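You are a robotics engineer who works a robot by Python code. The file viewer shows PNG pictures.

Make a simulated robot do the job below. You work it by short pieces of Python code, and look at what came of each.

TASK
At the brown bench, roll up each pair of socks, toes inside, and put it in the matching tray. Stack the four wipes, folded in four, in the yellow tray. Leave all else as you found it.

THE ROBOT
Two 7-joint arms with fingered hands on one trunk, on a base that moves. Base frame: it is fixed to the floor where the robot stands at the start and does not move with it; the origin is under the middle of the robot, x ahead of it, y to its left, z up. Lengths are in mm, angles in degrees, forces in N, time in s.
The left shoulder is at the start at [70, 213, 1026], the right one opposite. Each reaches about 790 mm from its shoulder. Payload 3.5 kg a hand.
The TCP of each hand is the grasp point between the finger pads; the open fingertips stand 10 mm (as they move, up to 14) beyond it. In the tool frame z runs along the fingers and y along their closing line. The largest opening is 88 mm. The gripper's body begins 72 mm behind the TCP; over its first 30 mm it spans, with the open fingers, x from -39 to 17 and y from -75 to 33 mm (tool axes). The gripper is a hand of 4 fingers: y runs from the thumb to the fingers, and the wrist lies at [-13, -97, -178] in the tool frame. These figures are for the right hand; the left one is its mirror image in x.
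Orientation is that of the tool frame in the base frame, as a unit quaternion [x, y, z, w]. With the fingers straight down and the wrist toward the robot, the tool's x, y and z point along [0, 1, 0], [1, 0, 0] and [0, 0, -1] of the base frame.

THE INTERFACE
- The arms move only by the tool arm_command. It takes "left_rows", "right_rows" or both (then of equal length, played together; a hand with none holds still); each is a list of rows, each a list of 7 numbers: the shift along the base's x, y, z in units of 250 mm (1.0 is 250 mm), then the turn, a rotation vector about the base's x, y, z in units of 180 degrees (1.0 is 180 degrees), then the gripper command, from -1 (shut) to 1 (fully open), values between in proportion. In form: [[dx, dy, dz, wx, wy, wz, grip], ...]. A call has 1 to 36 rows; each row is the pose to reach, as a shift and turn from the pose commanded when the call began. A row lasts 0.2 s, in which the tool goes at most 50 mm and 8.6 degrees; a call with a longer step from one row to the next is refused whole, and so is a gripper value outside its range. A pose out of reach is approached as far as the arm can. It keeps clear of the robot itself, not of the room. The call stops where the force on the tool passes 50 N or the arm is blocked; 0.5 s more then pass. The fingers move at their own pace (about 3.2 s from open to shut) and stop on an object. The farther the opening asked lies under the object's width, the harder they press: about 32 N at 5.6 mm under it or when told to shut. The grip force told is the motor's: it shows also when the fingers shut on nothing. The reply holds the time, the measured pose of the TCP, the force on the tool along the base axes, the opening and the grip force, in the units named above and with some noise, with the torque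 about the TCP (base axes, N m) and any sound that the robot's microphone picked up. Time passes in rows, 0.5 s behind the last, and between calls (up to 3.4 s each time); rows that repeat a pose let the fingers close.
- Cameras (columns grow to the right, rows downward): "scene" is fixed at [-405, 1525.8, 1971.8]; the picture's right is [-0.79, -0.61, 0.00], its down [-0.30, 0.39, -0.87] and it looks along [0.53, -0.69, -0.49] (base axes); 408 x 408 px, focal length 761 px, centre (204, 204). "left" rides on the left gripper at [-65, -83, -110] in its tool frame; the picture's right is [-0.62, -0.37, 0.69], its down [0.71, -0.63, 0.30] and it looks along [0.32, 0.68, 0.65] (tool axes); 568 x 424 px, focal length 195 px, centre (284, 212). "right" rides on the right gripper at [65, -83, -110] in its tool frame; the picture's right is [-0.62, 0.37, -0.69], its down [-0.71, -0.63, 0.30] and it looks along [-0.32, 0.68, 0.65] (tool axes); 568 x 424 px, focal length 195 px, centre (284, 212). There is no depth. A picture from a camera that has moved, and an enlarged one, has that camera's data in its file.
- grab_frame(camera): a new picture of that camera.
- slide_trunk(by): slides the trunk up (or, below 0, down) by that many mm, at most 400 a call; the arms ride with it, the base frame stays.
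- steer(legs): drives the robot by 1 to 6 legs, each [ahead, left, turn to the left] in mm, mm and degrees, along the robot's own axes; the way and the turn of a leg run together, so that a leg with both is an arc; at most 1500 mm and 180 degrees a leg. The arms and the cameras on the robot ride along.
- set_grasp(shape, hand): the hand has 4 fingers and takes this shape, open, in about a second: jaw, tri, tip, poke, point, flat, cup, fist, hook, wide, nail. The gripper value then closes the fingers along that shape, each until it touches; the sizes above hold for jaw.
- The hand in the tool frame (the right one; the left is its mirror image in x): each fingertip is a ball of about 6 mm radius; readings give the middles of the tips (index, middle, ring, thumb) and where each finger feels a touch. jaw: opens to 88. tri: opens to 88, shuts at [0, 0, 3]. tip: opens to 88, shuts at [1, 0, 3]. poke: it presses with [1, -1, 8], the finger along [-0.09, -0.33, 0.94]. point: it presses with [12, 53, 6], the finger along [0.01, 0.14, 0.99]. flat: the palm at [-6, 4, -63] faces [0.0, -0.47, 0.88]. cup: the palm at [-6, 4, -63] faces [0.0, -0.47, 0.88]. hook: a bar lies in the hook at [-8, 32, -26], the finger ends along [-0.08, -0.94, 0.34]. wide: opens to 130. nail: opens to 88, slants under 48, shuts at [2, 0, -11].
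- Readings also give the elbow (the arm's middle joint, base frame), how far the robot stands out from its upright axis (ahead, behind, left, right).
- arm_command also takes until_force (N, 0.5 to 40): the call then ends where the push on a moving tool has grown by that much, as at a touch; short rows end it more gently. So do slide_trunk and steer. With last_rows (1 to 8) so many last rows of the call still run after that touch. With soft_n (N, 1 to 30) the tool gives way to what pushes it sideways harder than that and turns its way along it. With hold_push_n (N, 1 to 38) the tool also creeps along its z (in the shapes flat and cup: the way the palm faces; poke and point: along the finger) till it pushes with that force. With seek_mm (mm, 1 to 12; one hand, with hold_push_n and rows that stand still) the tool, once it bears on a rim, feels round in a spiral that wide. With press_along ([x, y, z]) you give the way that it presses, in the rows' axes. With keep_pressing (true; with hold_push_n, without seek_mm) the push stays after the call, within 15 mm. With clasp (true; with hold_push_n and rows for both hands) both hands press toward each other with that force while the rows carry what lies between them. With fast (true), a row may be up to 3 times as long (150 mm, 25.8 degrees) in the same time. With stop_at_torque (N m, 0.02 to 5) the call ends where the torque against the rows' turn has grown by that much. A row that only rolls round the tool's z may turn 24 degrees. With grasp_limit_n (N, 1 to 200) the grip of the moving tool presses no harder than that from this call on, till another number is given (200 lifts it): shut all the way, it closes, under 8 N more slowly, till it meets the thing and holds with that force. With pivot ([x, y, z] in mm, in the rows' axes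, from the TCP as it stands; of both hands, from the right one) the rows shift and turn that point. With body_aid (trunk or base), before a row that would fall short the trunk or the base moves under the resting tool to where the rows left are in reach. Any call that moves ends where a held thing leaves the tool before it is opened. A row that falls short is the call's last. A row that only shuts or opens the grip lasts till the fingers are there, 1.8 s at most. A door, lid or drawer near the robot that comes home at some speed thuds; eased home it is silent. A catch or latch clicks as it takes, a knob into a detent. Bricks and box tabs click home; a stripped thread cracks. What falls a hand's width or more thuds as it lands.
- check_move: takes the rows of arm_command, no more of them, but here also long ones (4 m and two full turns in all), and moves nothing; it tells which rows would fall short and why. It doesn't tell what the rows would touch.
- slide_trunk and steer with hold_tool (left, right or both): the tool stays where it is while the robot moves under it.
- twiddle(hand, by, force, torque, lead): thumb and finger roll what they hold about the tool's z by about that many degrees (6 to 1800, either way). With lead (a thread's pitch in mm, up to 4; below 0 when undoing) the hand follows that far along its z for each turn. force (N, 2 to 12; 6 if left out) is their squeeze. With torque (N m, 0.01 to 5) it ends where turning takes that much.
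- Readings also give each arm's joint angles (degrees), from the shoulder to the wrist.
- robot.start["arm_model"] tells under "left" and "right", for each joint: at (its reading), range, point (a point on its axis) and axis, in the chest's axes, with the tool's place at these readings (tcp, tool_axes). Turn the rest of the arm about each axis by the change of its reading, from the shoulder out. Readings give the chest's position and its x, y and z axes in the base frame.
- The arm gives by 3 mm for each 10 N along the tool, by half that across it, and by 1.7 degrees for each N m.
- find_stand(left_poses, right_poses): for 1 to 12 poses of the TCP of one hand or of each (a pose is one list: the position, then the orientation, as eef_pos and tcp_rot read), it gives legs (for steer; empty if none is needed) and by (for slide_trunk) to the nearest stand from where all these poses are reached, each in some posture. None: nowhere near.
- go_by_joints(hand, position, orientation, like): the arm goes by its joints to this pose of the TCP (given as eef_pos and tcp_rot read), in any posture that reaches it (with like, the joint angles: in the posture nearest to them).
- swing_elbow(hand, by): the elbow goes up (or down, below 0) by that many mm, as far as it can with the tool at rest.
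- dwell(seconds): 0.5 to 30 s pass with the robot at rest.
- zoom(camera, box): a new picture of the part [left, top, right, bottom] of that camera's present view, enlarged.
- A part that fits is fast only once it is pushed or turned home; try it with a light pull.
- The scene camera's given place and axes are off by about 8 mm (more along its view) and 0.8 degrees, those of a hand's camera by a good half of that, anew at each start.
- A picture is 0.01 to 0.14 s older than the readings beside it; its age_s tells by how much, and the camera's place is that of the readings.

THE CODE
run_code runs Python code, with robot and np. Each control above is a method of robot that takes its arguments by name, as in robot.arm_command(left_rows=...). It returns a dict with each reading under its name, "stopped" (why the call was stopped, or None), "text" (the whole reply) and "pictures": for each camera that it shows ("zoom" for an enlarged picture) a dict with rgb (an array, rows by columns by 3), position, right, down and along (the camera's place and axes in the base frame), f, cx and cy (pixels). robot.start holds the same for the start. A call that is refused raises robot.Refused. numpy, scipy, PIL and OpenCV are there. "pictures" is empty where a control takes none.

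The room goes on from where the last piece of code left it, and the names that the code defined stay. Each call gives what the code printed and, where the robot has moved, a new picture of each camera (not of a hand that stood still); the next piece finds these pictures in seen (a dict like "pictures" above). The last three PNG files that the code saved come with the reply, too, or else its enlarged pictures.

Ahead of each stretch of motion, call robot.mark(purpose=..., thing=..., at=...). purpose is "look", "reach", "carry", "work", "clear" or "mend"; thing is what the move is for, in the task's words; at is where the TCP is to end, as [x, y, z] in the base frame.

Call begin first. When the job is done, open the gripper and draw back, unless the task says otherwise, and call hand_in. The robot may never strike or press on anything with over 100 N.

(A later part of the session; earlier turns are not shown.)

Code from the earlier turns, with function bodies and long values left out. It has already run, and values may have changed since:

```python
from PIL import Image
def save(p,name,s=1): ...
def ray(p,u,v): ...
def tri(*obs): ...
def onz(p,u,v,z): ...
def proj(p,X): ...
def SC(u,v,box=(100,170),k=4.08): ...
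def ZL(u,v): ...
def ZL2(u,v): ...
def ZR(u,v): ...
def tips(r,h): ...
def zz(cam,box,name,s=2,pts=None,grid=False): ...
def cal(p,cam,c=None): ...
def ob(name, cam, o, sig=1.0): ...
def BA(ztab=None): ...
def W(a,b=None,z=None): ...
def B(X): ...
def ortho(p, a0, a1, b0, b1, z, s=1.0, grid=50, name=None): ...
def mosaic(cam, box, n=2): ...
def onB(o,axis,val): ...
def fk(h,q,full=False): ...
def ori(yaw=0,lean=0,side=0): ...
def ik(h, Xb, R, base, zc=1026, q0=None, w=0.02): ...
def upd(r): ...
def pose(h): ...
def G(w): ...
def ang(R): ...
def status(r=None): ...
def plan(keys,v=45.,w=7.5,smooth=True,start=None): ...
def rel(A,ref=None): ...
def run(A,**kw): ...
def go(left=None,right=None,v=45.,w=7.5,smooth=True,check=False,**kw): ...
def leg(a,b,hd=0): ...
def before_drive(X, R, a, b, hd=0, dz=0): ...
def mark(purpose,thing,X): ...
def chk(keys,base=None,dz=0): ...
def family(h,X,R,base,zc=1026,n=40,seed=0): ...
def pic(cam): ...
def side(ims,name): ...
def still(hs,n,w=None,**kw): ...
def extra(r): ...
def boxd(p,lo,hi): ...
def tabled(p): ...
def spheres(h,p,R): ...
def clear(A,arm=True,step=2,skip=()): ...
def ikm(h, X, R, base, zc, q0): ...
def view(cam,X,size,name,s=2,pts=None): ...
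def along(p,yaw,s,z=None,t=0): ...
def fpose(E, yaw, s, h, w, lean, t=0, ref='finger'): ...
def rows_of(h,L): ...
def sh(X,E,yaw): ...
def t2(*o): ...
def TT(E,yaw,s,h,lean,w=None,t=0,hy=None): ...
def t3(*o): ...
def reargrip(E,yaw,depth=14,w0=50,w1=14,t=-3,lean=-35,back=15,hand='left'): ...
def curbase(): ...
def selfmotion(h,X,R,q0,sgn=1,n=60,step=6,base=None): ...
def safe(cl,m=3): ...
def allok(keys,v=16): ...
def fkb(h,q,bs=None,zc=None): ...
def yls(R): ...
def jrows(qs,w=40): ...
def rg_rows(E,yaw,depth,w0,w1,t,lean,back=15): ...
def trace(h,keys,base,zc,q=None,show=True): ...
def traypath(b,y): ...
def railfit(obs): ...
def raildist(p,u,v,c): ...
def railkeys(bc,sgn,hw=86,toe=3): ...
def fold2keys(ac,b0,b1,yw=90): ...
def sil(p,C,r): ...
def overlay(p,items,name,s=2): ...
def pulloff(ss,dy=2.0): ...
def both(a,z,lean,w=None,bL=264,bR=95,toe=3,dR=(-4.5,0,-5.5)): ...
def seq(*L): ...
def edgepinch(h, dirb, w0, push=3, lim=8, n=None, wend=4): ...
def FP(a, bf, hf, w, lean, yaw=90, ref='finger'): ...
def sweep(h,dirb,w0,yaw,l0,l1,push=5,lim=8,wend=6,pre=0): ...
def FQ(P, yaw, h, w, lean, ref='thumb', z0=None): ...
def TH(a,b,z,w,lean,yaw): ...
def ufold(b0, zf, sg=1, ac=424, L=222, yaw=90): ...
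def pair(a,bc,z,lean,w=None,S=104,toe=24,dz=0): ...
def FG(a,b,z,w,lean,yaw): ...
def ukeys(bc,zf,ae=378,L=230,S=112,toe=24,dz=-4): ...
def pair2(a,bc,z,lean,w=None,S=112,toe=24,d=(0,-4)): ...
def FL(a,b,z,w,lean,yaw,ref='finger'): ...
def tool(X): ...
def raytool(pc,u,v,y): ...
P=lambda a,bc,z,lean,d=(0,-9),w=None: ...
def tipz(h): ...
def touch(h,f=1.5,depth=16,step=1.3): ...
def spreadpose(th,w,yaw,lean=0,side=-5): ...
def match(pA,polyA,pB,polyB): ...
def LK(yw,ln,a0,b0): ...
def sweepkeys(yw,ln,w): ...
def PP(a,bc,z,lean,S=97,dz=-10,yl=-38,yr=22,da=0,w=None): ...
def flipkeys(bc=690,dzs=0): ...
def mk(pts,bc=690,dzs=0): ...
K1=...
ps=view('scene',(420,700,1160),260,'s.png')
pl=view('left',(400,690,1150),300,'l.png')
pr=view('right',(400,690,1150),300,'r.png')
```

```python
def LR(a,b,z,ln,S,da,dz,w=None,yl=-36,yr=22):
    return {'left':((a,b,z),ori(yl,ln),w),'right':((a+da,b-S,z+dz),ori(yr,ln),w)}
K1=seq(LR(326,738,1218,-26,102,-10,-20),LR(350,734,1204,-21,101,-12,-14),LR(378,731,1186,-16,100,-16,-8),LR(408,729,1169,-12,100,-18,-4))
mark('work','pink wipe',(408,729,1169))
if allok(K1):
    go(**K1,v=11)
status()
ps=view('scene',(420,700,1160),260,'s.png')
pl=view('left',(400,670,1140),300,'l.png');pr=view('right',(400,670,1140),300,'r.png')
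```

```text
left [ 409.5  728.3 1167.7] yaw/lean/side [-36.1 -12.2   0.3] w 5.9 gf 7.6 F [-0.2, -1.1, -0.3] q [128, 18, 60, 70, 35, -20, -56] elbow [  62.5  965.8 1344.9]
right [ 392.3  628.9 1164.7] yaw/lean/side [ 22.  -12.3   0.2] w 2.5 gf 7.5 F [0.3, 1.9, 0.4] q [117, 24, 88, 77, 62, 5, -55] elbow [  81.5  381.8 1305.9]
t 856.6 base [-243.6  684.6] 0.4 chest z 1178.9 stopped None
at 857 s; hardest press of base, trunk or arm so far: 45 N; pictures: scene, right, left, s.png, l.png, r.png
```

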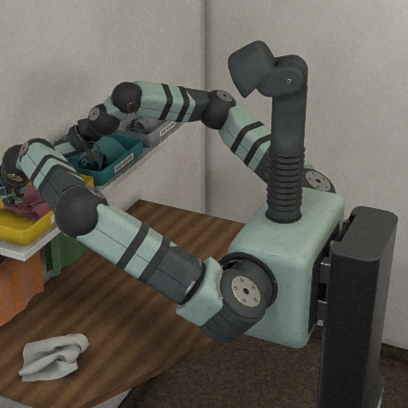

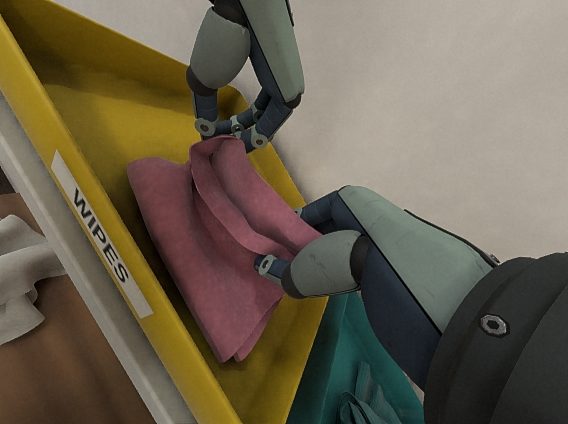

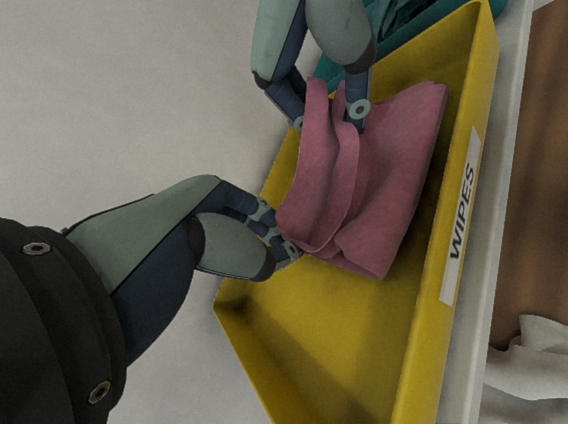

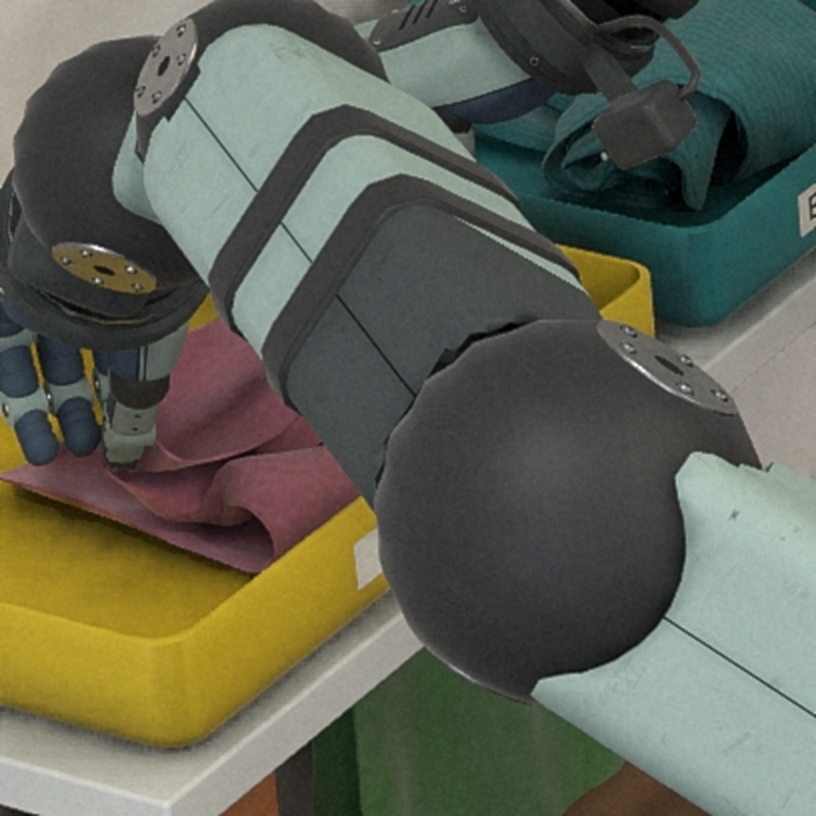

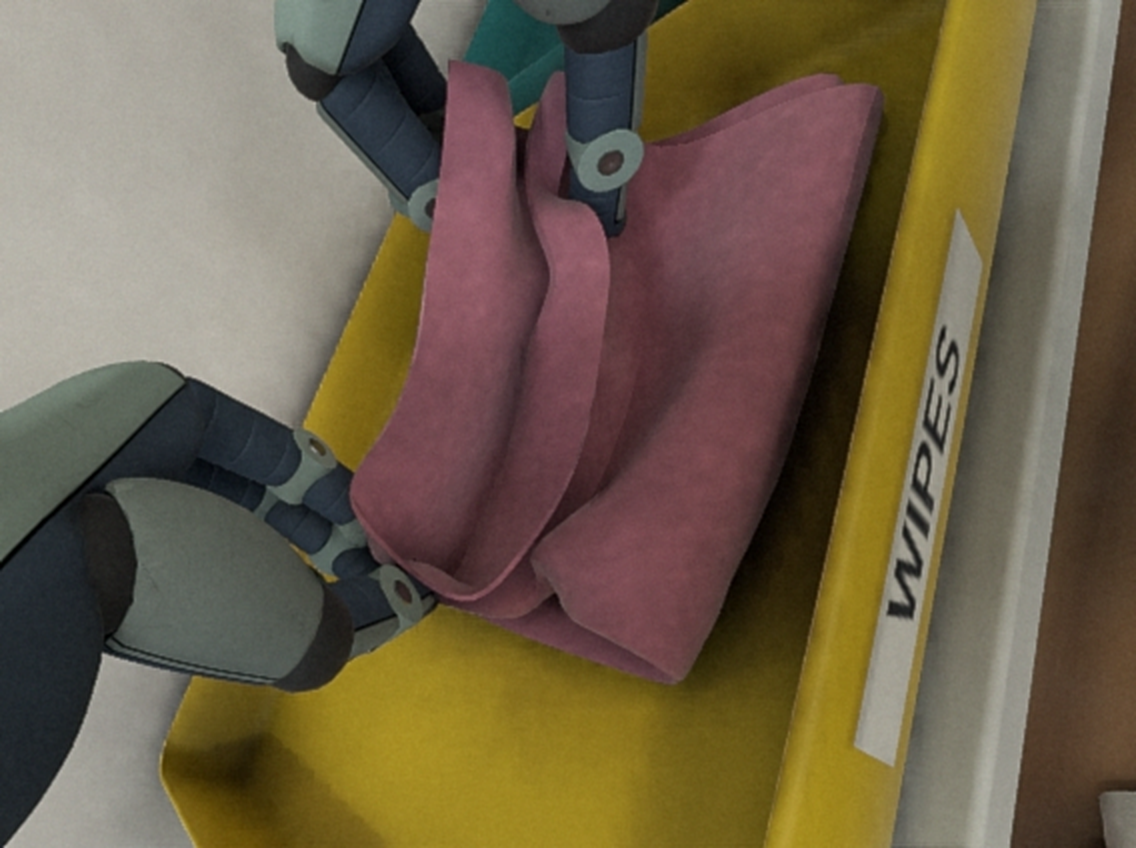

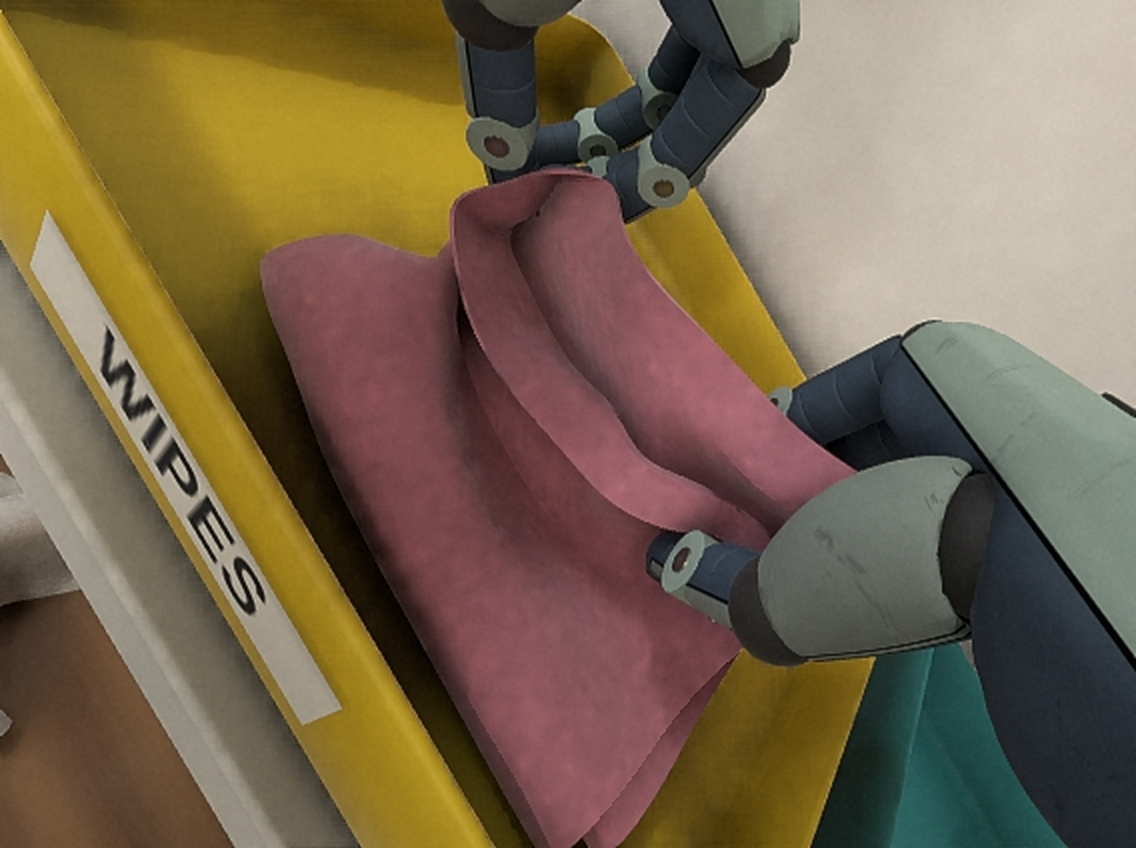

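```python
K1=seq(LR(432,729,1158,-9,101,-21,-4),LR(451,728,1149,-6,101,-25,-4))
mark('work','pink wipe',(451,728,1149))
if allok(K1):
    go(**K1,v=10)
status()
ps=view('scene',(420,700,1160),260,'s.png')
pl=view('left',(410,670,1140),300,'l.png');pr=view('right',(410,670,1140),300,'r.png')
print(tipz('left').round(0),tipz('right').round(0))
```

```text
left [ 450.6  727.9 1150.3] yaw/lean/side [-36.2  -6.1  -0.1] w 5.8 gf 8.6 F [-0.5, -1.9, -0.3] q [121, 4, 52, 42, 35, -37, -59] elbow [  89.   895.5 1316. ]
right [ 425.5  627.  1145.9] yaw/lean/side [21.6 -6.1  0.2] w 2.5 gf 8.3 F [0.2, 2.5, 0.7] q [116, 14, 82, 56, 63, -5, -64] elbow [  95.4  431.8 1305. ]
t 858.2 base [-243.6  684.6] 0.4 chest z 1178.9 stopped None
[[ 454.  718. 1148.]
 [ 460.  731. 1149.]
 [ 467.  744. 1151.]
 [ 447.  730. 1150.]] [[ 430.  634. 1143.]
 [ 434.  620. 1143.]
 [ 433.  605. 1146.]
 [ 419.  626. 1143.]]
at 858 s; hardest press of base, trunk or arm so far: 45 N; pictures: scene, right, left, s.png, l.png, r.png
```

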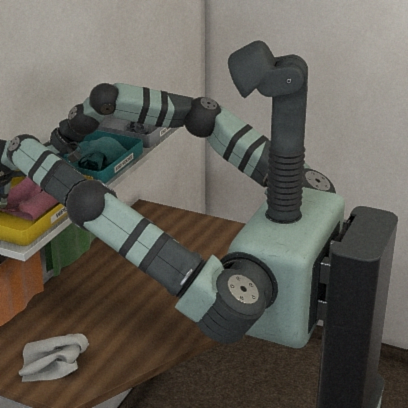

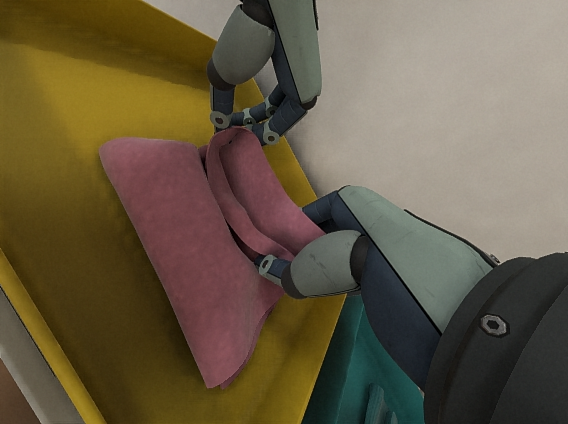

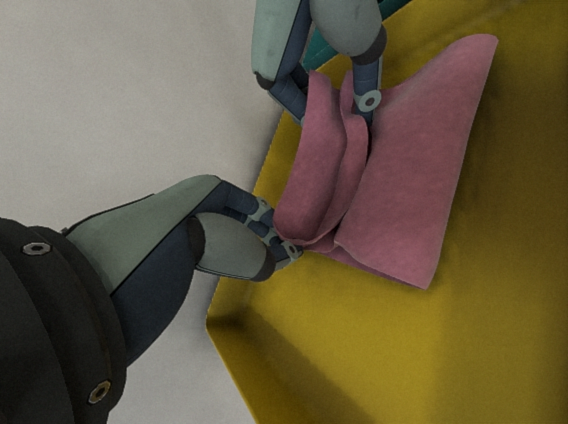

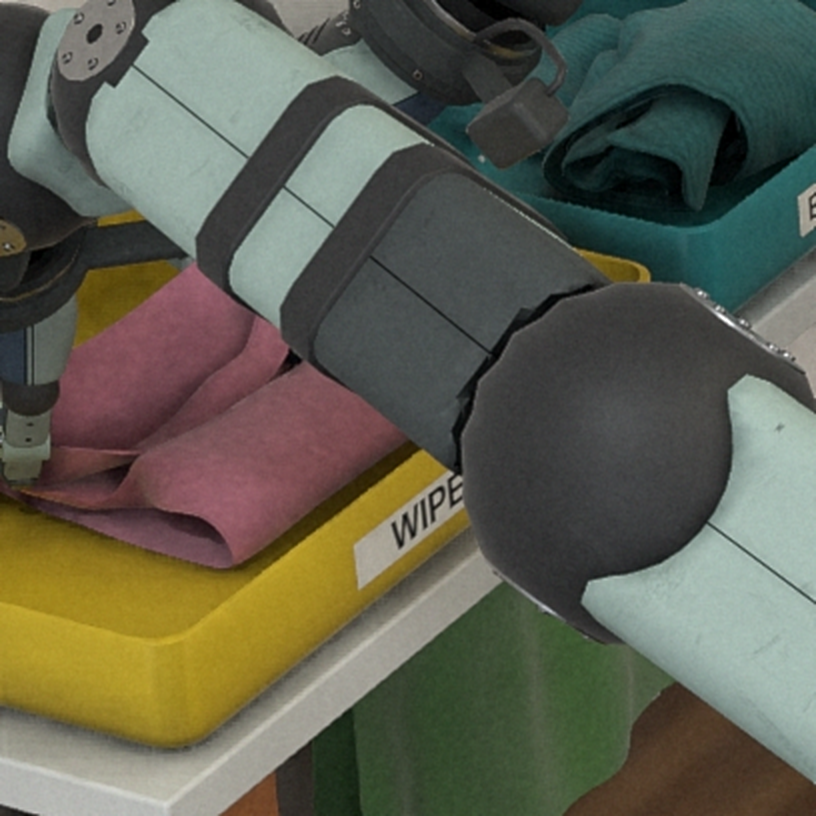

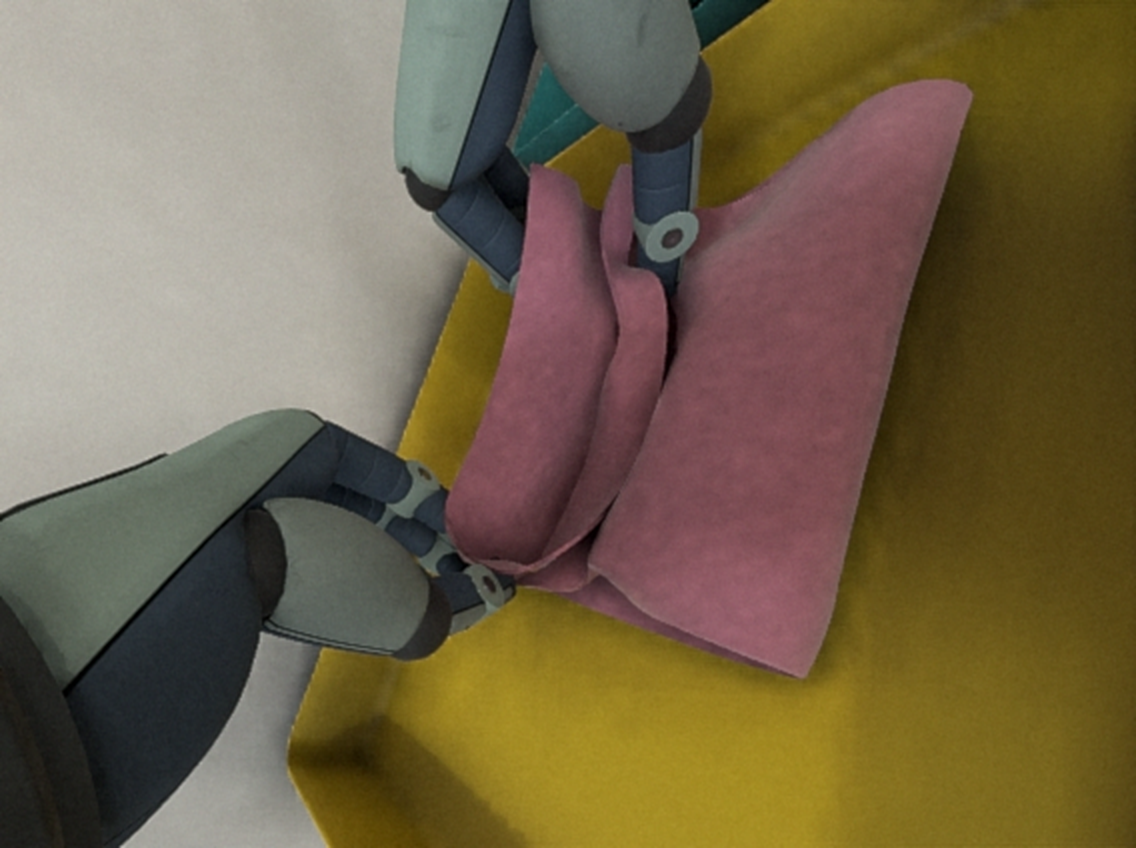

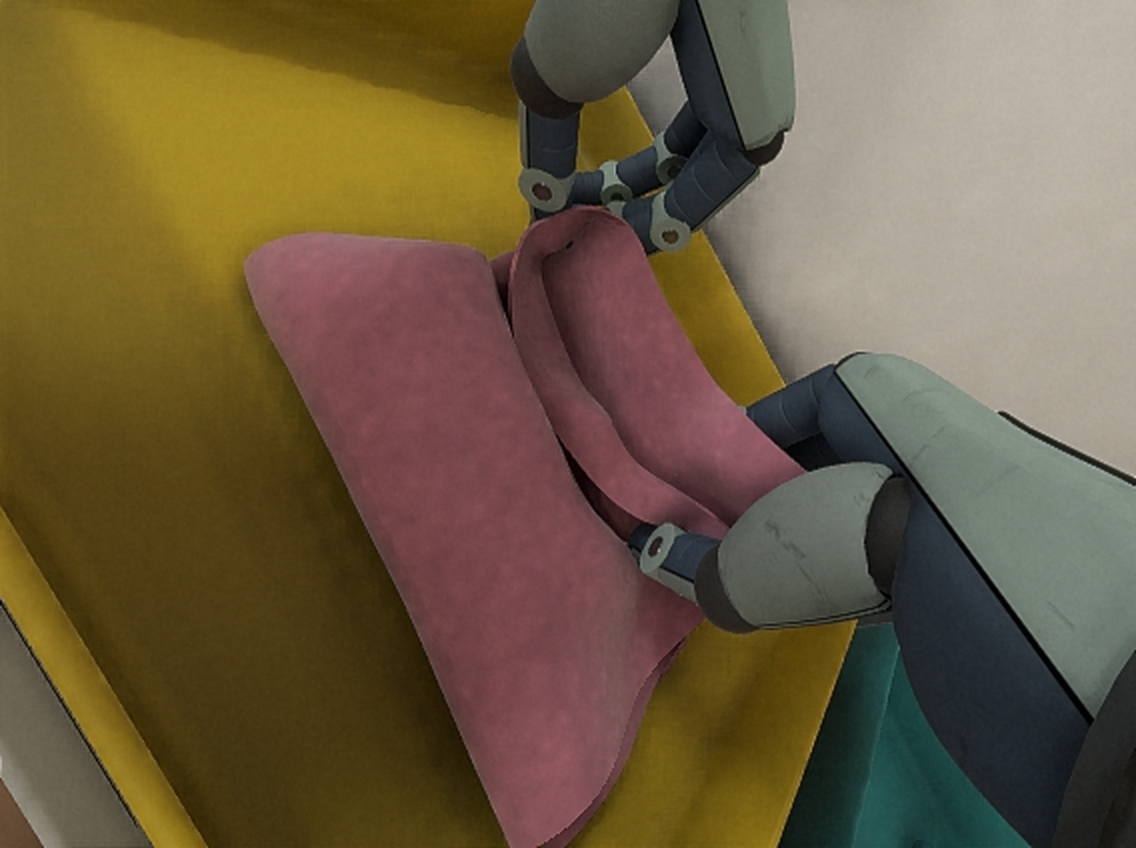

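```python
print(t3((pl,805,678),(pr,247,262)),t3((pl,805,678),(ps,232,567)))
print(t3((pl,970,92),(pr,515,852)))
print('kink',t3((pl,590,570),(pr,487,255)),t3((pl,590,570),(ps,130,470)))
print('dip',t3((pl,575,590),(ps,110,508)))
pl2=view('left',(460,715,1135),110,'l.png');pr2=view('right',(450,610,1135),150,'r.png');ps2=view('scene',(450,720,1140),130,'s.png')
```

```text
(array([ 368.6,  727.5, 1131.6]), [0.5, 0.5]) (array([ 370.8,  728.1, 1129.8]), [1.4, 1.4])
(array([ 354.,  602., 1150.]), [1.4, 1.4])
kink (array([ 414.1,  718. , 1148.2]), [1.0, 1.0]) (array([ 415.9,  717.9, 1148.5]), [0.7, 0.7])
dip (array([ 424.8,  722.6, 1136.5]), [2.0, 2.0])
at 858 s; hardest press of base, trunk or arm so far: 45 N; pictures: l.png, r.png, s.png
```

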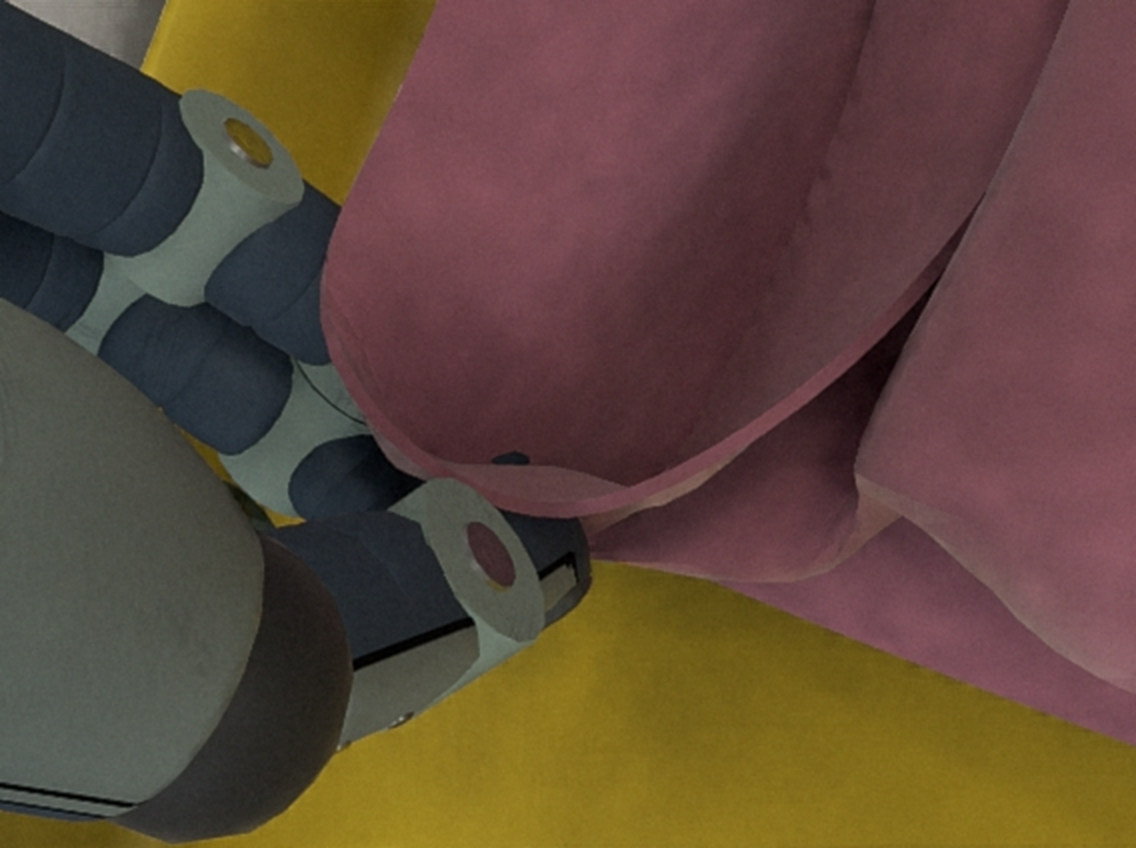

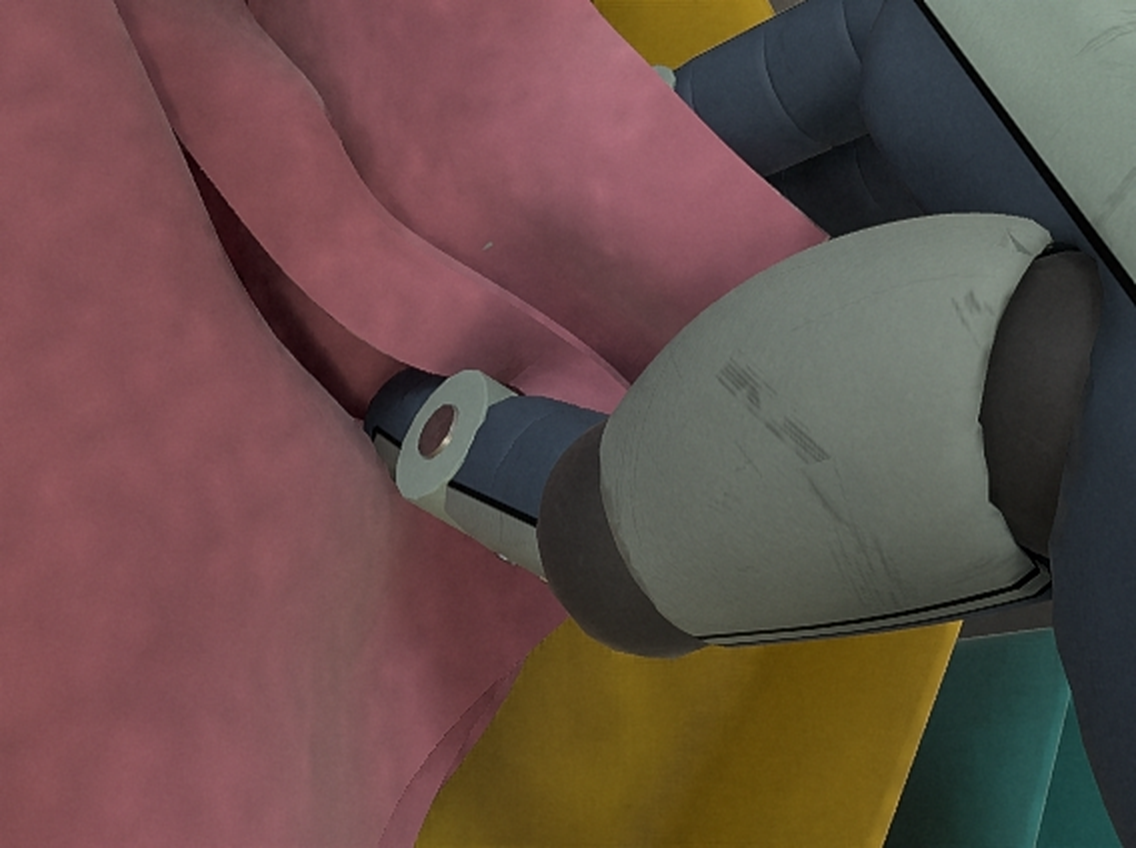

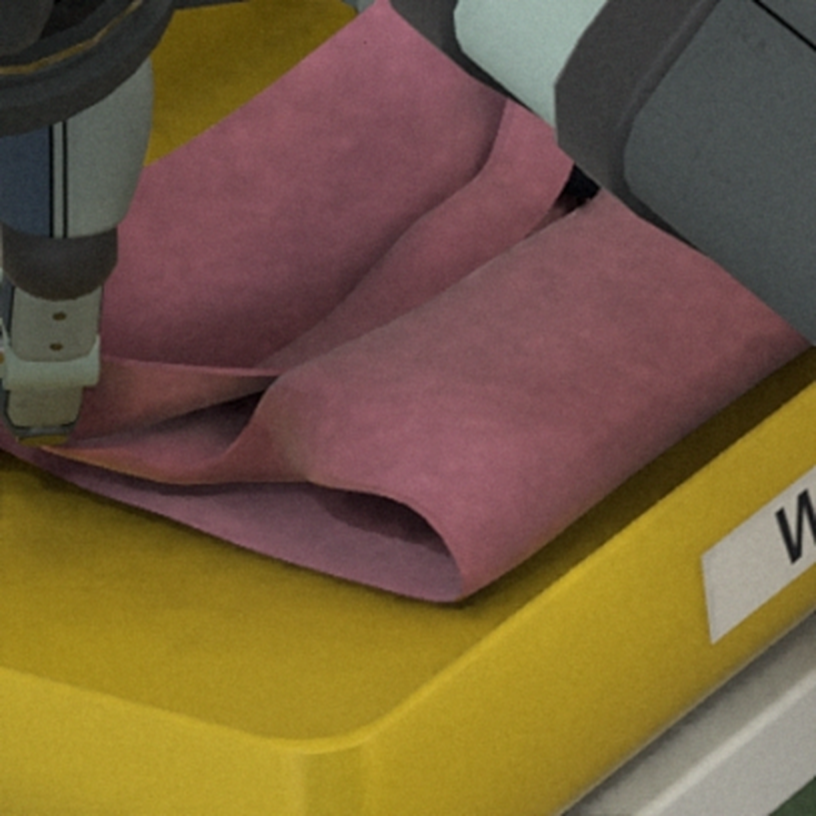

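```python
K1={'left':[TH(448,729,1147,16,-8,-36),TH(456,726,1144,24,-14,-36),TH(472,721,1143,24,-20,-34),TH(478,720,1152,24,-20,-34),TH(462,728,1200,24,-20,-30)],
    'right':[TH(420,625,1142,16,-8,22),TH(434,623,1140,26,-14,22),TH(462,618,1139,26,-20,20),TH(472,617,1148,26,-20,20),TH(450,612,1200,26,-20,20)]}
mark('clear','pink wipe',(470,722,1200))
if allok(K1,v=[3,5,7,8,16]):
    go(**K1,v=[3,5,7,8,16])
status()
ps=view('scene',(420,700,1160),260,'s.png')
pl=view('left',(420,670,1140),300,'l.png');pr=view('right',(420,670,1140),300,'r.png')
```

```text
left [ 474.9  720.4 1208.8] yaw/lean/side [-30.1 -19.6   0.1] w 22.1 gf 0.0 F [-0.2, -0.5, -0.6] q [123, 8, 60, 48, 34, -22, -57] elbow [  81.6  916.8 1328. ]
right [ 465.4  617.8 1209. ] yaw/lean/side [ 20.2 -19.6  -0. ] w 24.8 gf 0.0 F [0.4, 1.8, 0.4] q [118, 16, 84, 55, 54, 0, -66] elbow [  89.2  418.  1311.9]
t 862.9 base [-243.6  684.6] 0.4 chest z 1178.9 stopped None
at 863 s; hardest press of base, trunk or arm so far: 45 N; pictures: scene, right, left, s.png, l.png, r.png
```

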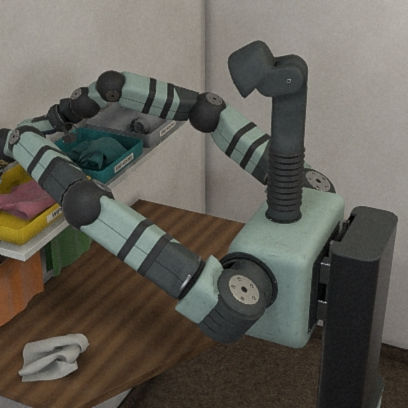

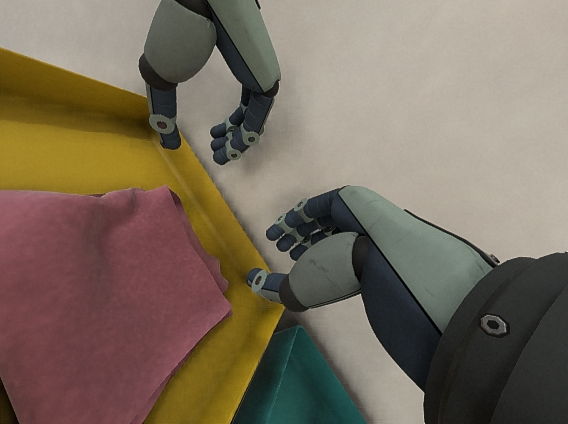

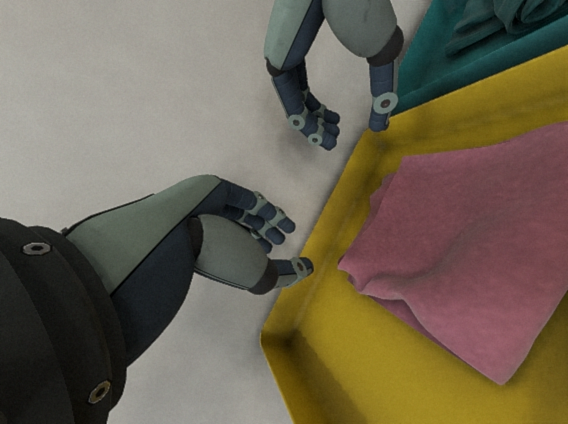

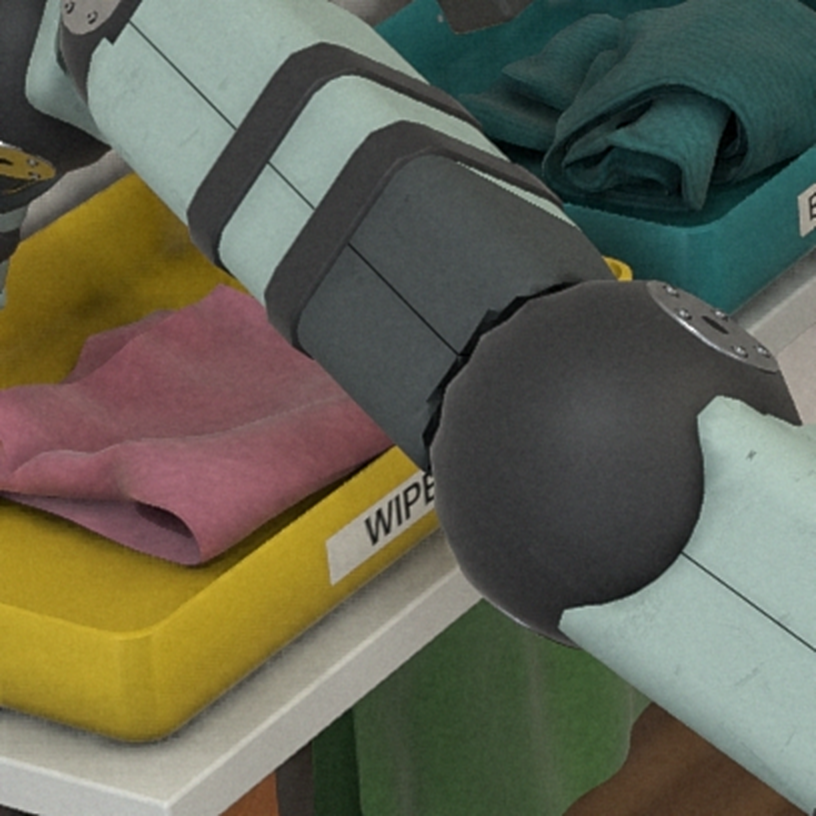

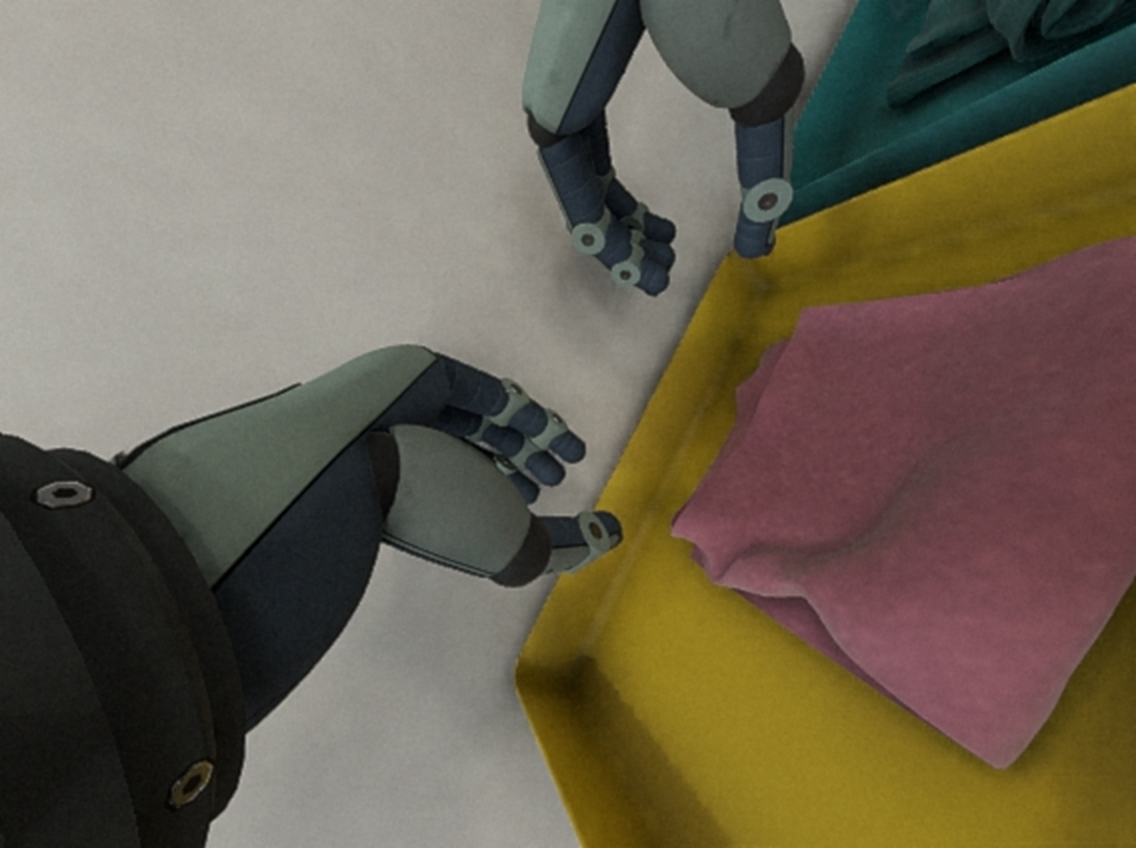

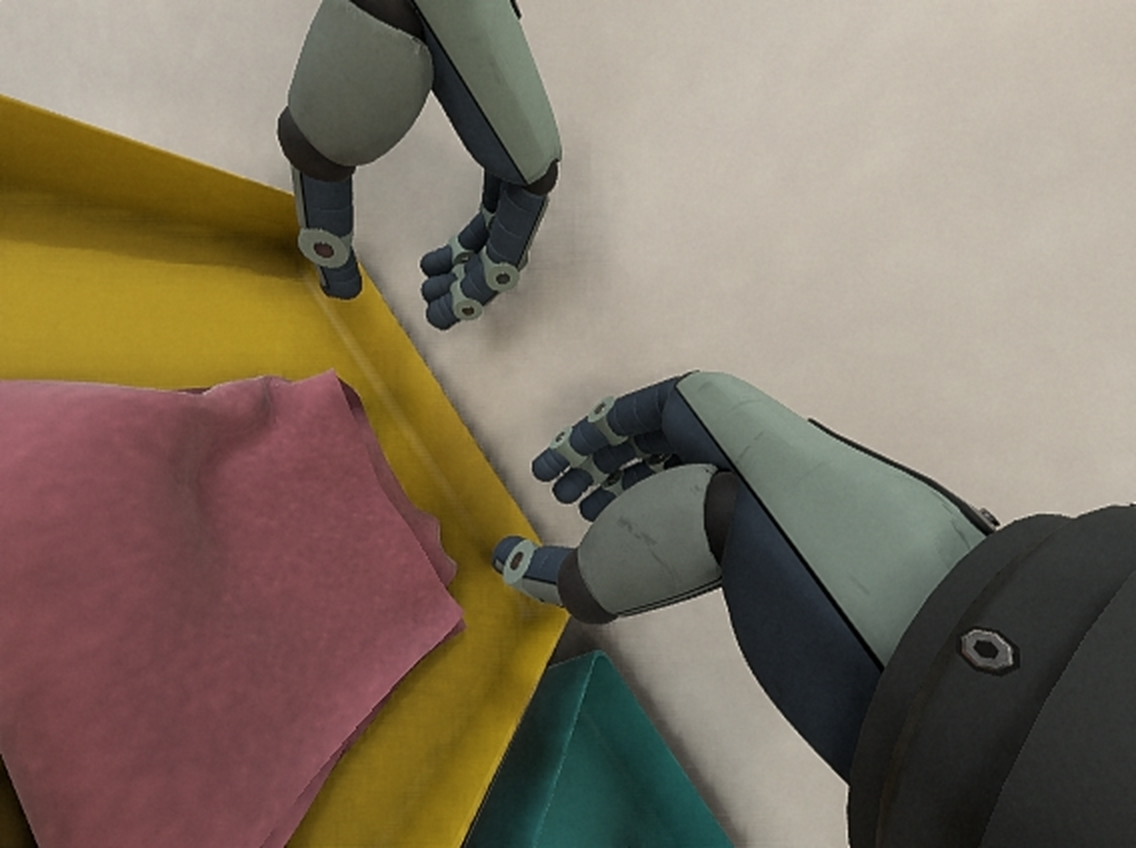

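```python
print(t3((pl,672,532),(pr,335,370)),t3((pl,803,310),(pr,463,615)),t3((pl,738,392),(pr,437,520)),t3((pl,1003,768),(ps,195,565)))
print(t3((pl,805,598),(ps,125,497)))
ortho(pic('left'),320,530,540,830,1135,s=3,name='l.png');ortho(pic('right'),320,530,540,830,1135,s=3,name='r.png')
```

```text
(array([ 476. ,  716.3, 1155.3]), [1.3, 1.3]) (array([ 467.7,  595.3, 1148.6]), [1.7, 1.7]) (array([ 492.9,  635. , 1139.5]), [1.0, 1.0]) (array([ 381.2,  731.8, 1129.8]), [2.2, 2.2])
(array([ 426. ,  714.8, 1136.1]), [2.6, 2.6])
at 863 s; hardest press of base, trunk or arm so far: 45 N; pictures: l.png, r.png
```

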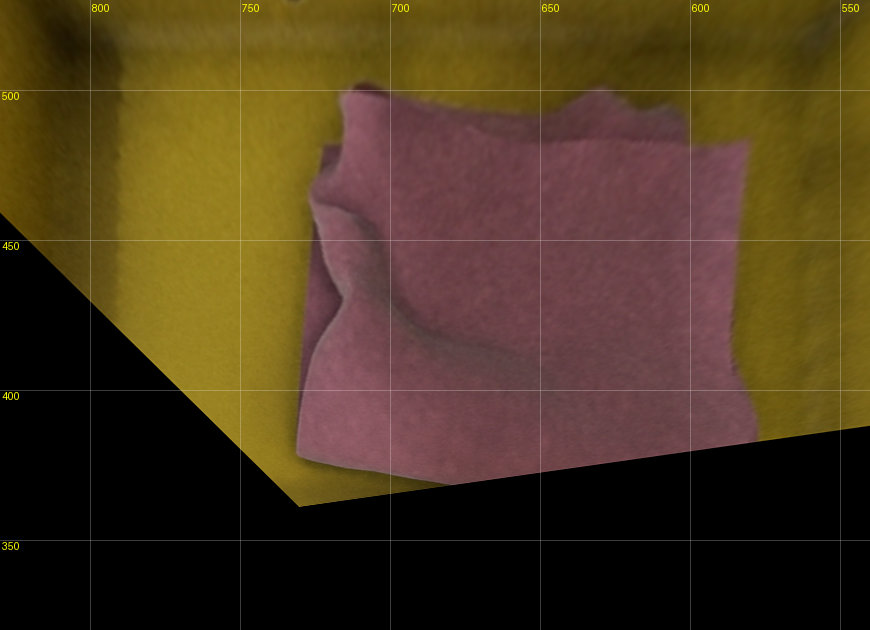

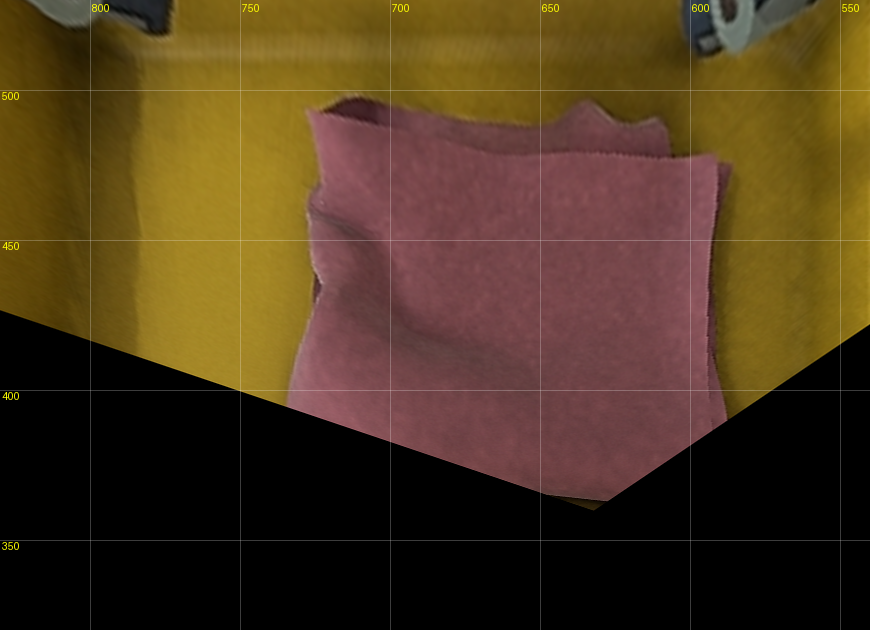

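```python
kl=[TH(392,724,1175,70,-6,-24),TH(392,723,1150,76,0,-22),TH(392,723,1140,76,0,-22)]
kr=[TH(376,606,1175,70,-6,22),TH(376,606,1148,76,0,20),TH(376,606,1137,76,0,20)]
for k in (kl[-1],kr[-1]): print(np.round(k[0]))
K1={'left':kl,'right':kr}
print(allok(K1,v=[16,12,5]))
```

```text
[ 433.  706. 1143.]
[ 418.  621. 1140.]
True
at 863 s; hardest press of base, trunk or arm so far: 45 N; pictures: scene
```

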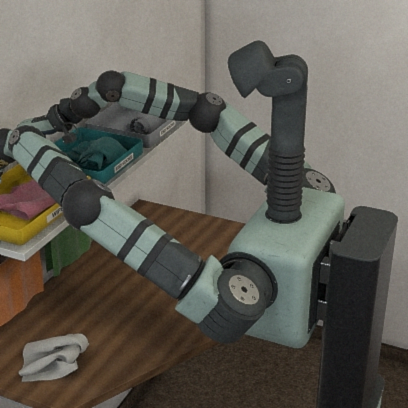

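```python
kl=[TH(394,726,1172,70,-6,-24),TH(392,725,1150,76,0,-22),TH(392,725,1140,76,0,-22)]
kr=[TH(378,603,1172,70,-6,22),TH(376,603,1148,76,0,20),TH(376,603,1137,76,0,20)]
K1={'left':kl,'right':kr}
mark('work','pink wipe',kl[-1][0])
if allok(K1,v=[9,8,5]):
    go(**K1,v=[9,8,5])
status();print(tipz('left').round(0),tipz('right').round(0))
ps=view('scene',(420,700,1160),260,'s.png')
pl=view('left',(420,670,1140),300,'l.png');pr=view('right',(420,670,1140),300,'r.png')
```

```text
left [ 433.6  708.1 1143.9] yaw/lean/side [-21.8  -0.4  -0.2] w 77.4 gf 0.0 F [0.2, -0.7, 0.1] q [122, -4, 51, 39, 48, -34, -50] elbow [  83.2  854.8 1320.2]
right [ 418.2  618.2 1140.2] yaw/lean/side [20.  -0.2 -0.3] w 76.7 gf 0.0 F [0.3, 0.9, 0.6] q [117, 9, 80, 47, 69, -10, -66] elbow [  95.7  455.2 1307.7]
t 865.9 base [-243.6  684.6] 0.4 chest z 1178.3 stopped None
[[ 473.  687. 1140.]
 [ 477.  701. 1140.]
 [ 483.  714. 1142.]
 [ 392.  725. 1140.]] [[ 457.  638. 1136.]
 [ 463.  624. 1137.]
 [ 468.  612. 1141.]
 [ 377.  603. 1136.]]
at 866 s; hardest press of base, trunk or arm so far: 45 N; pictures: scene, right, left, s.png, l.png, r.png
```

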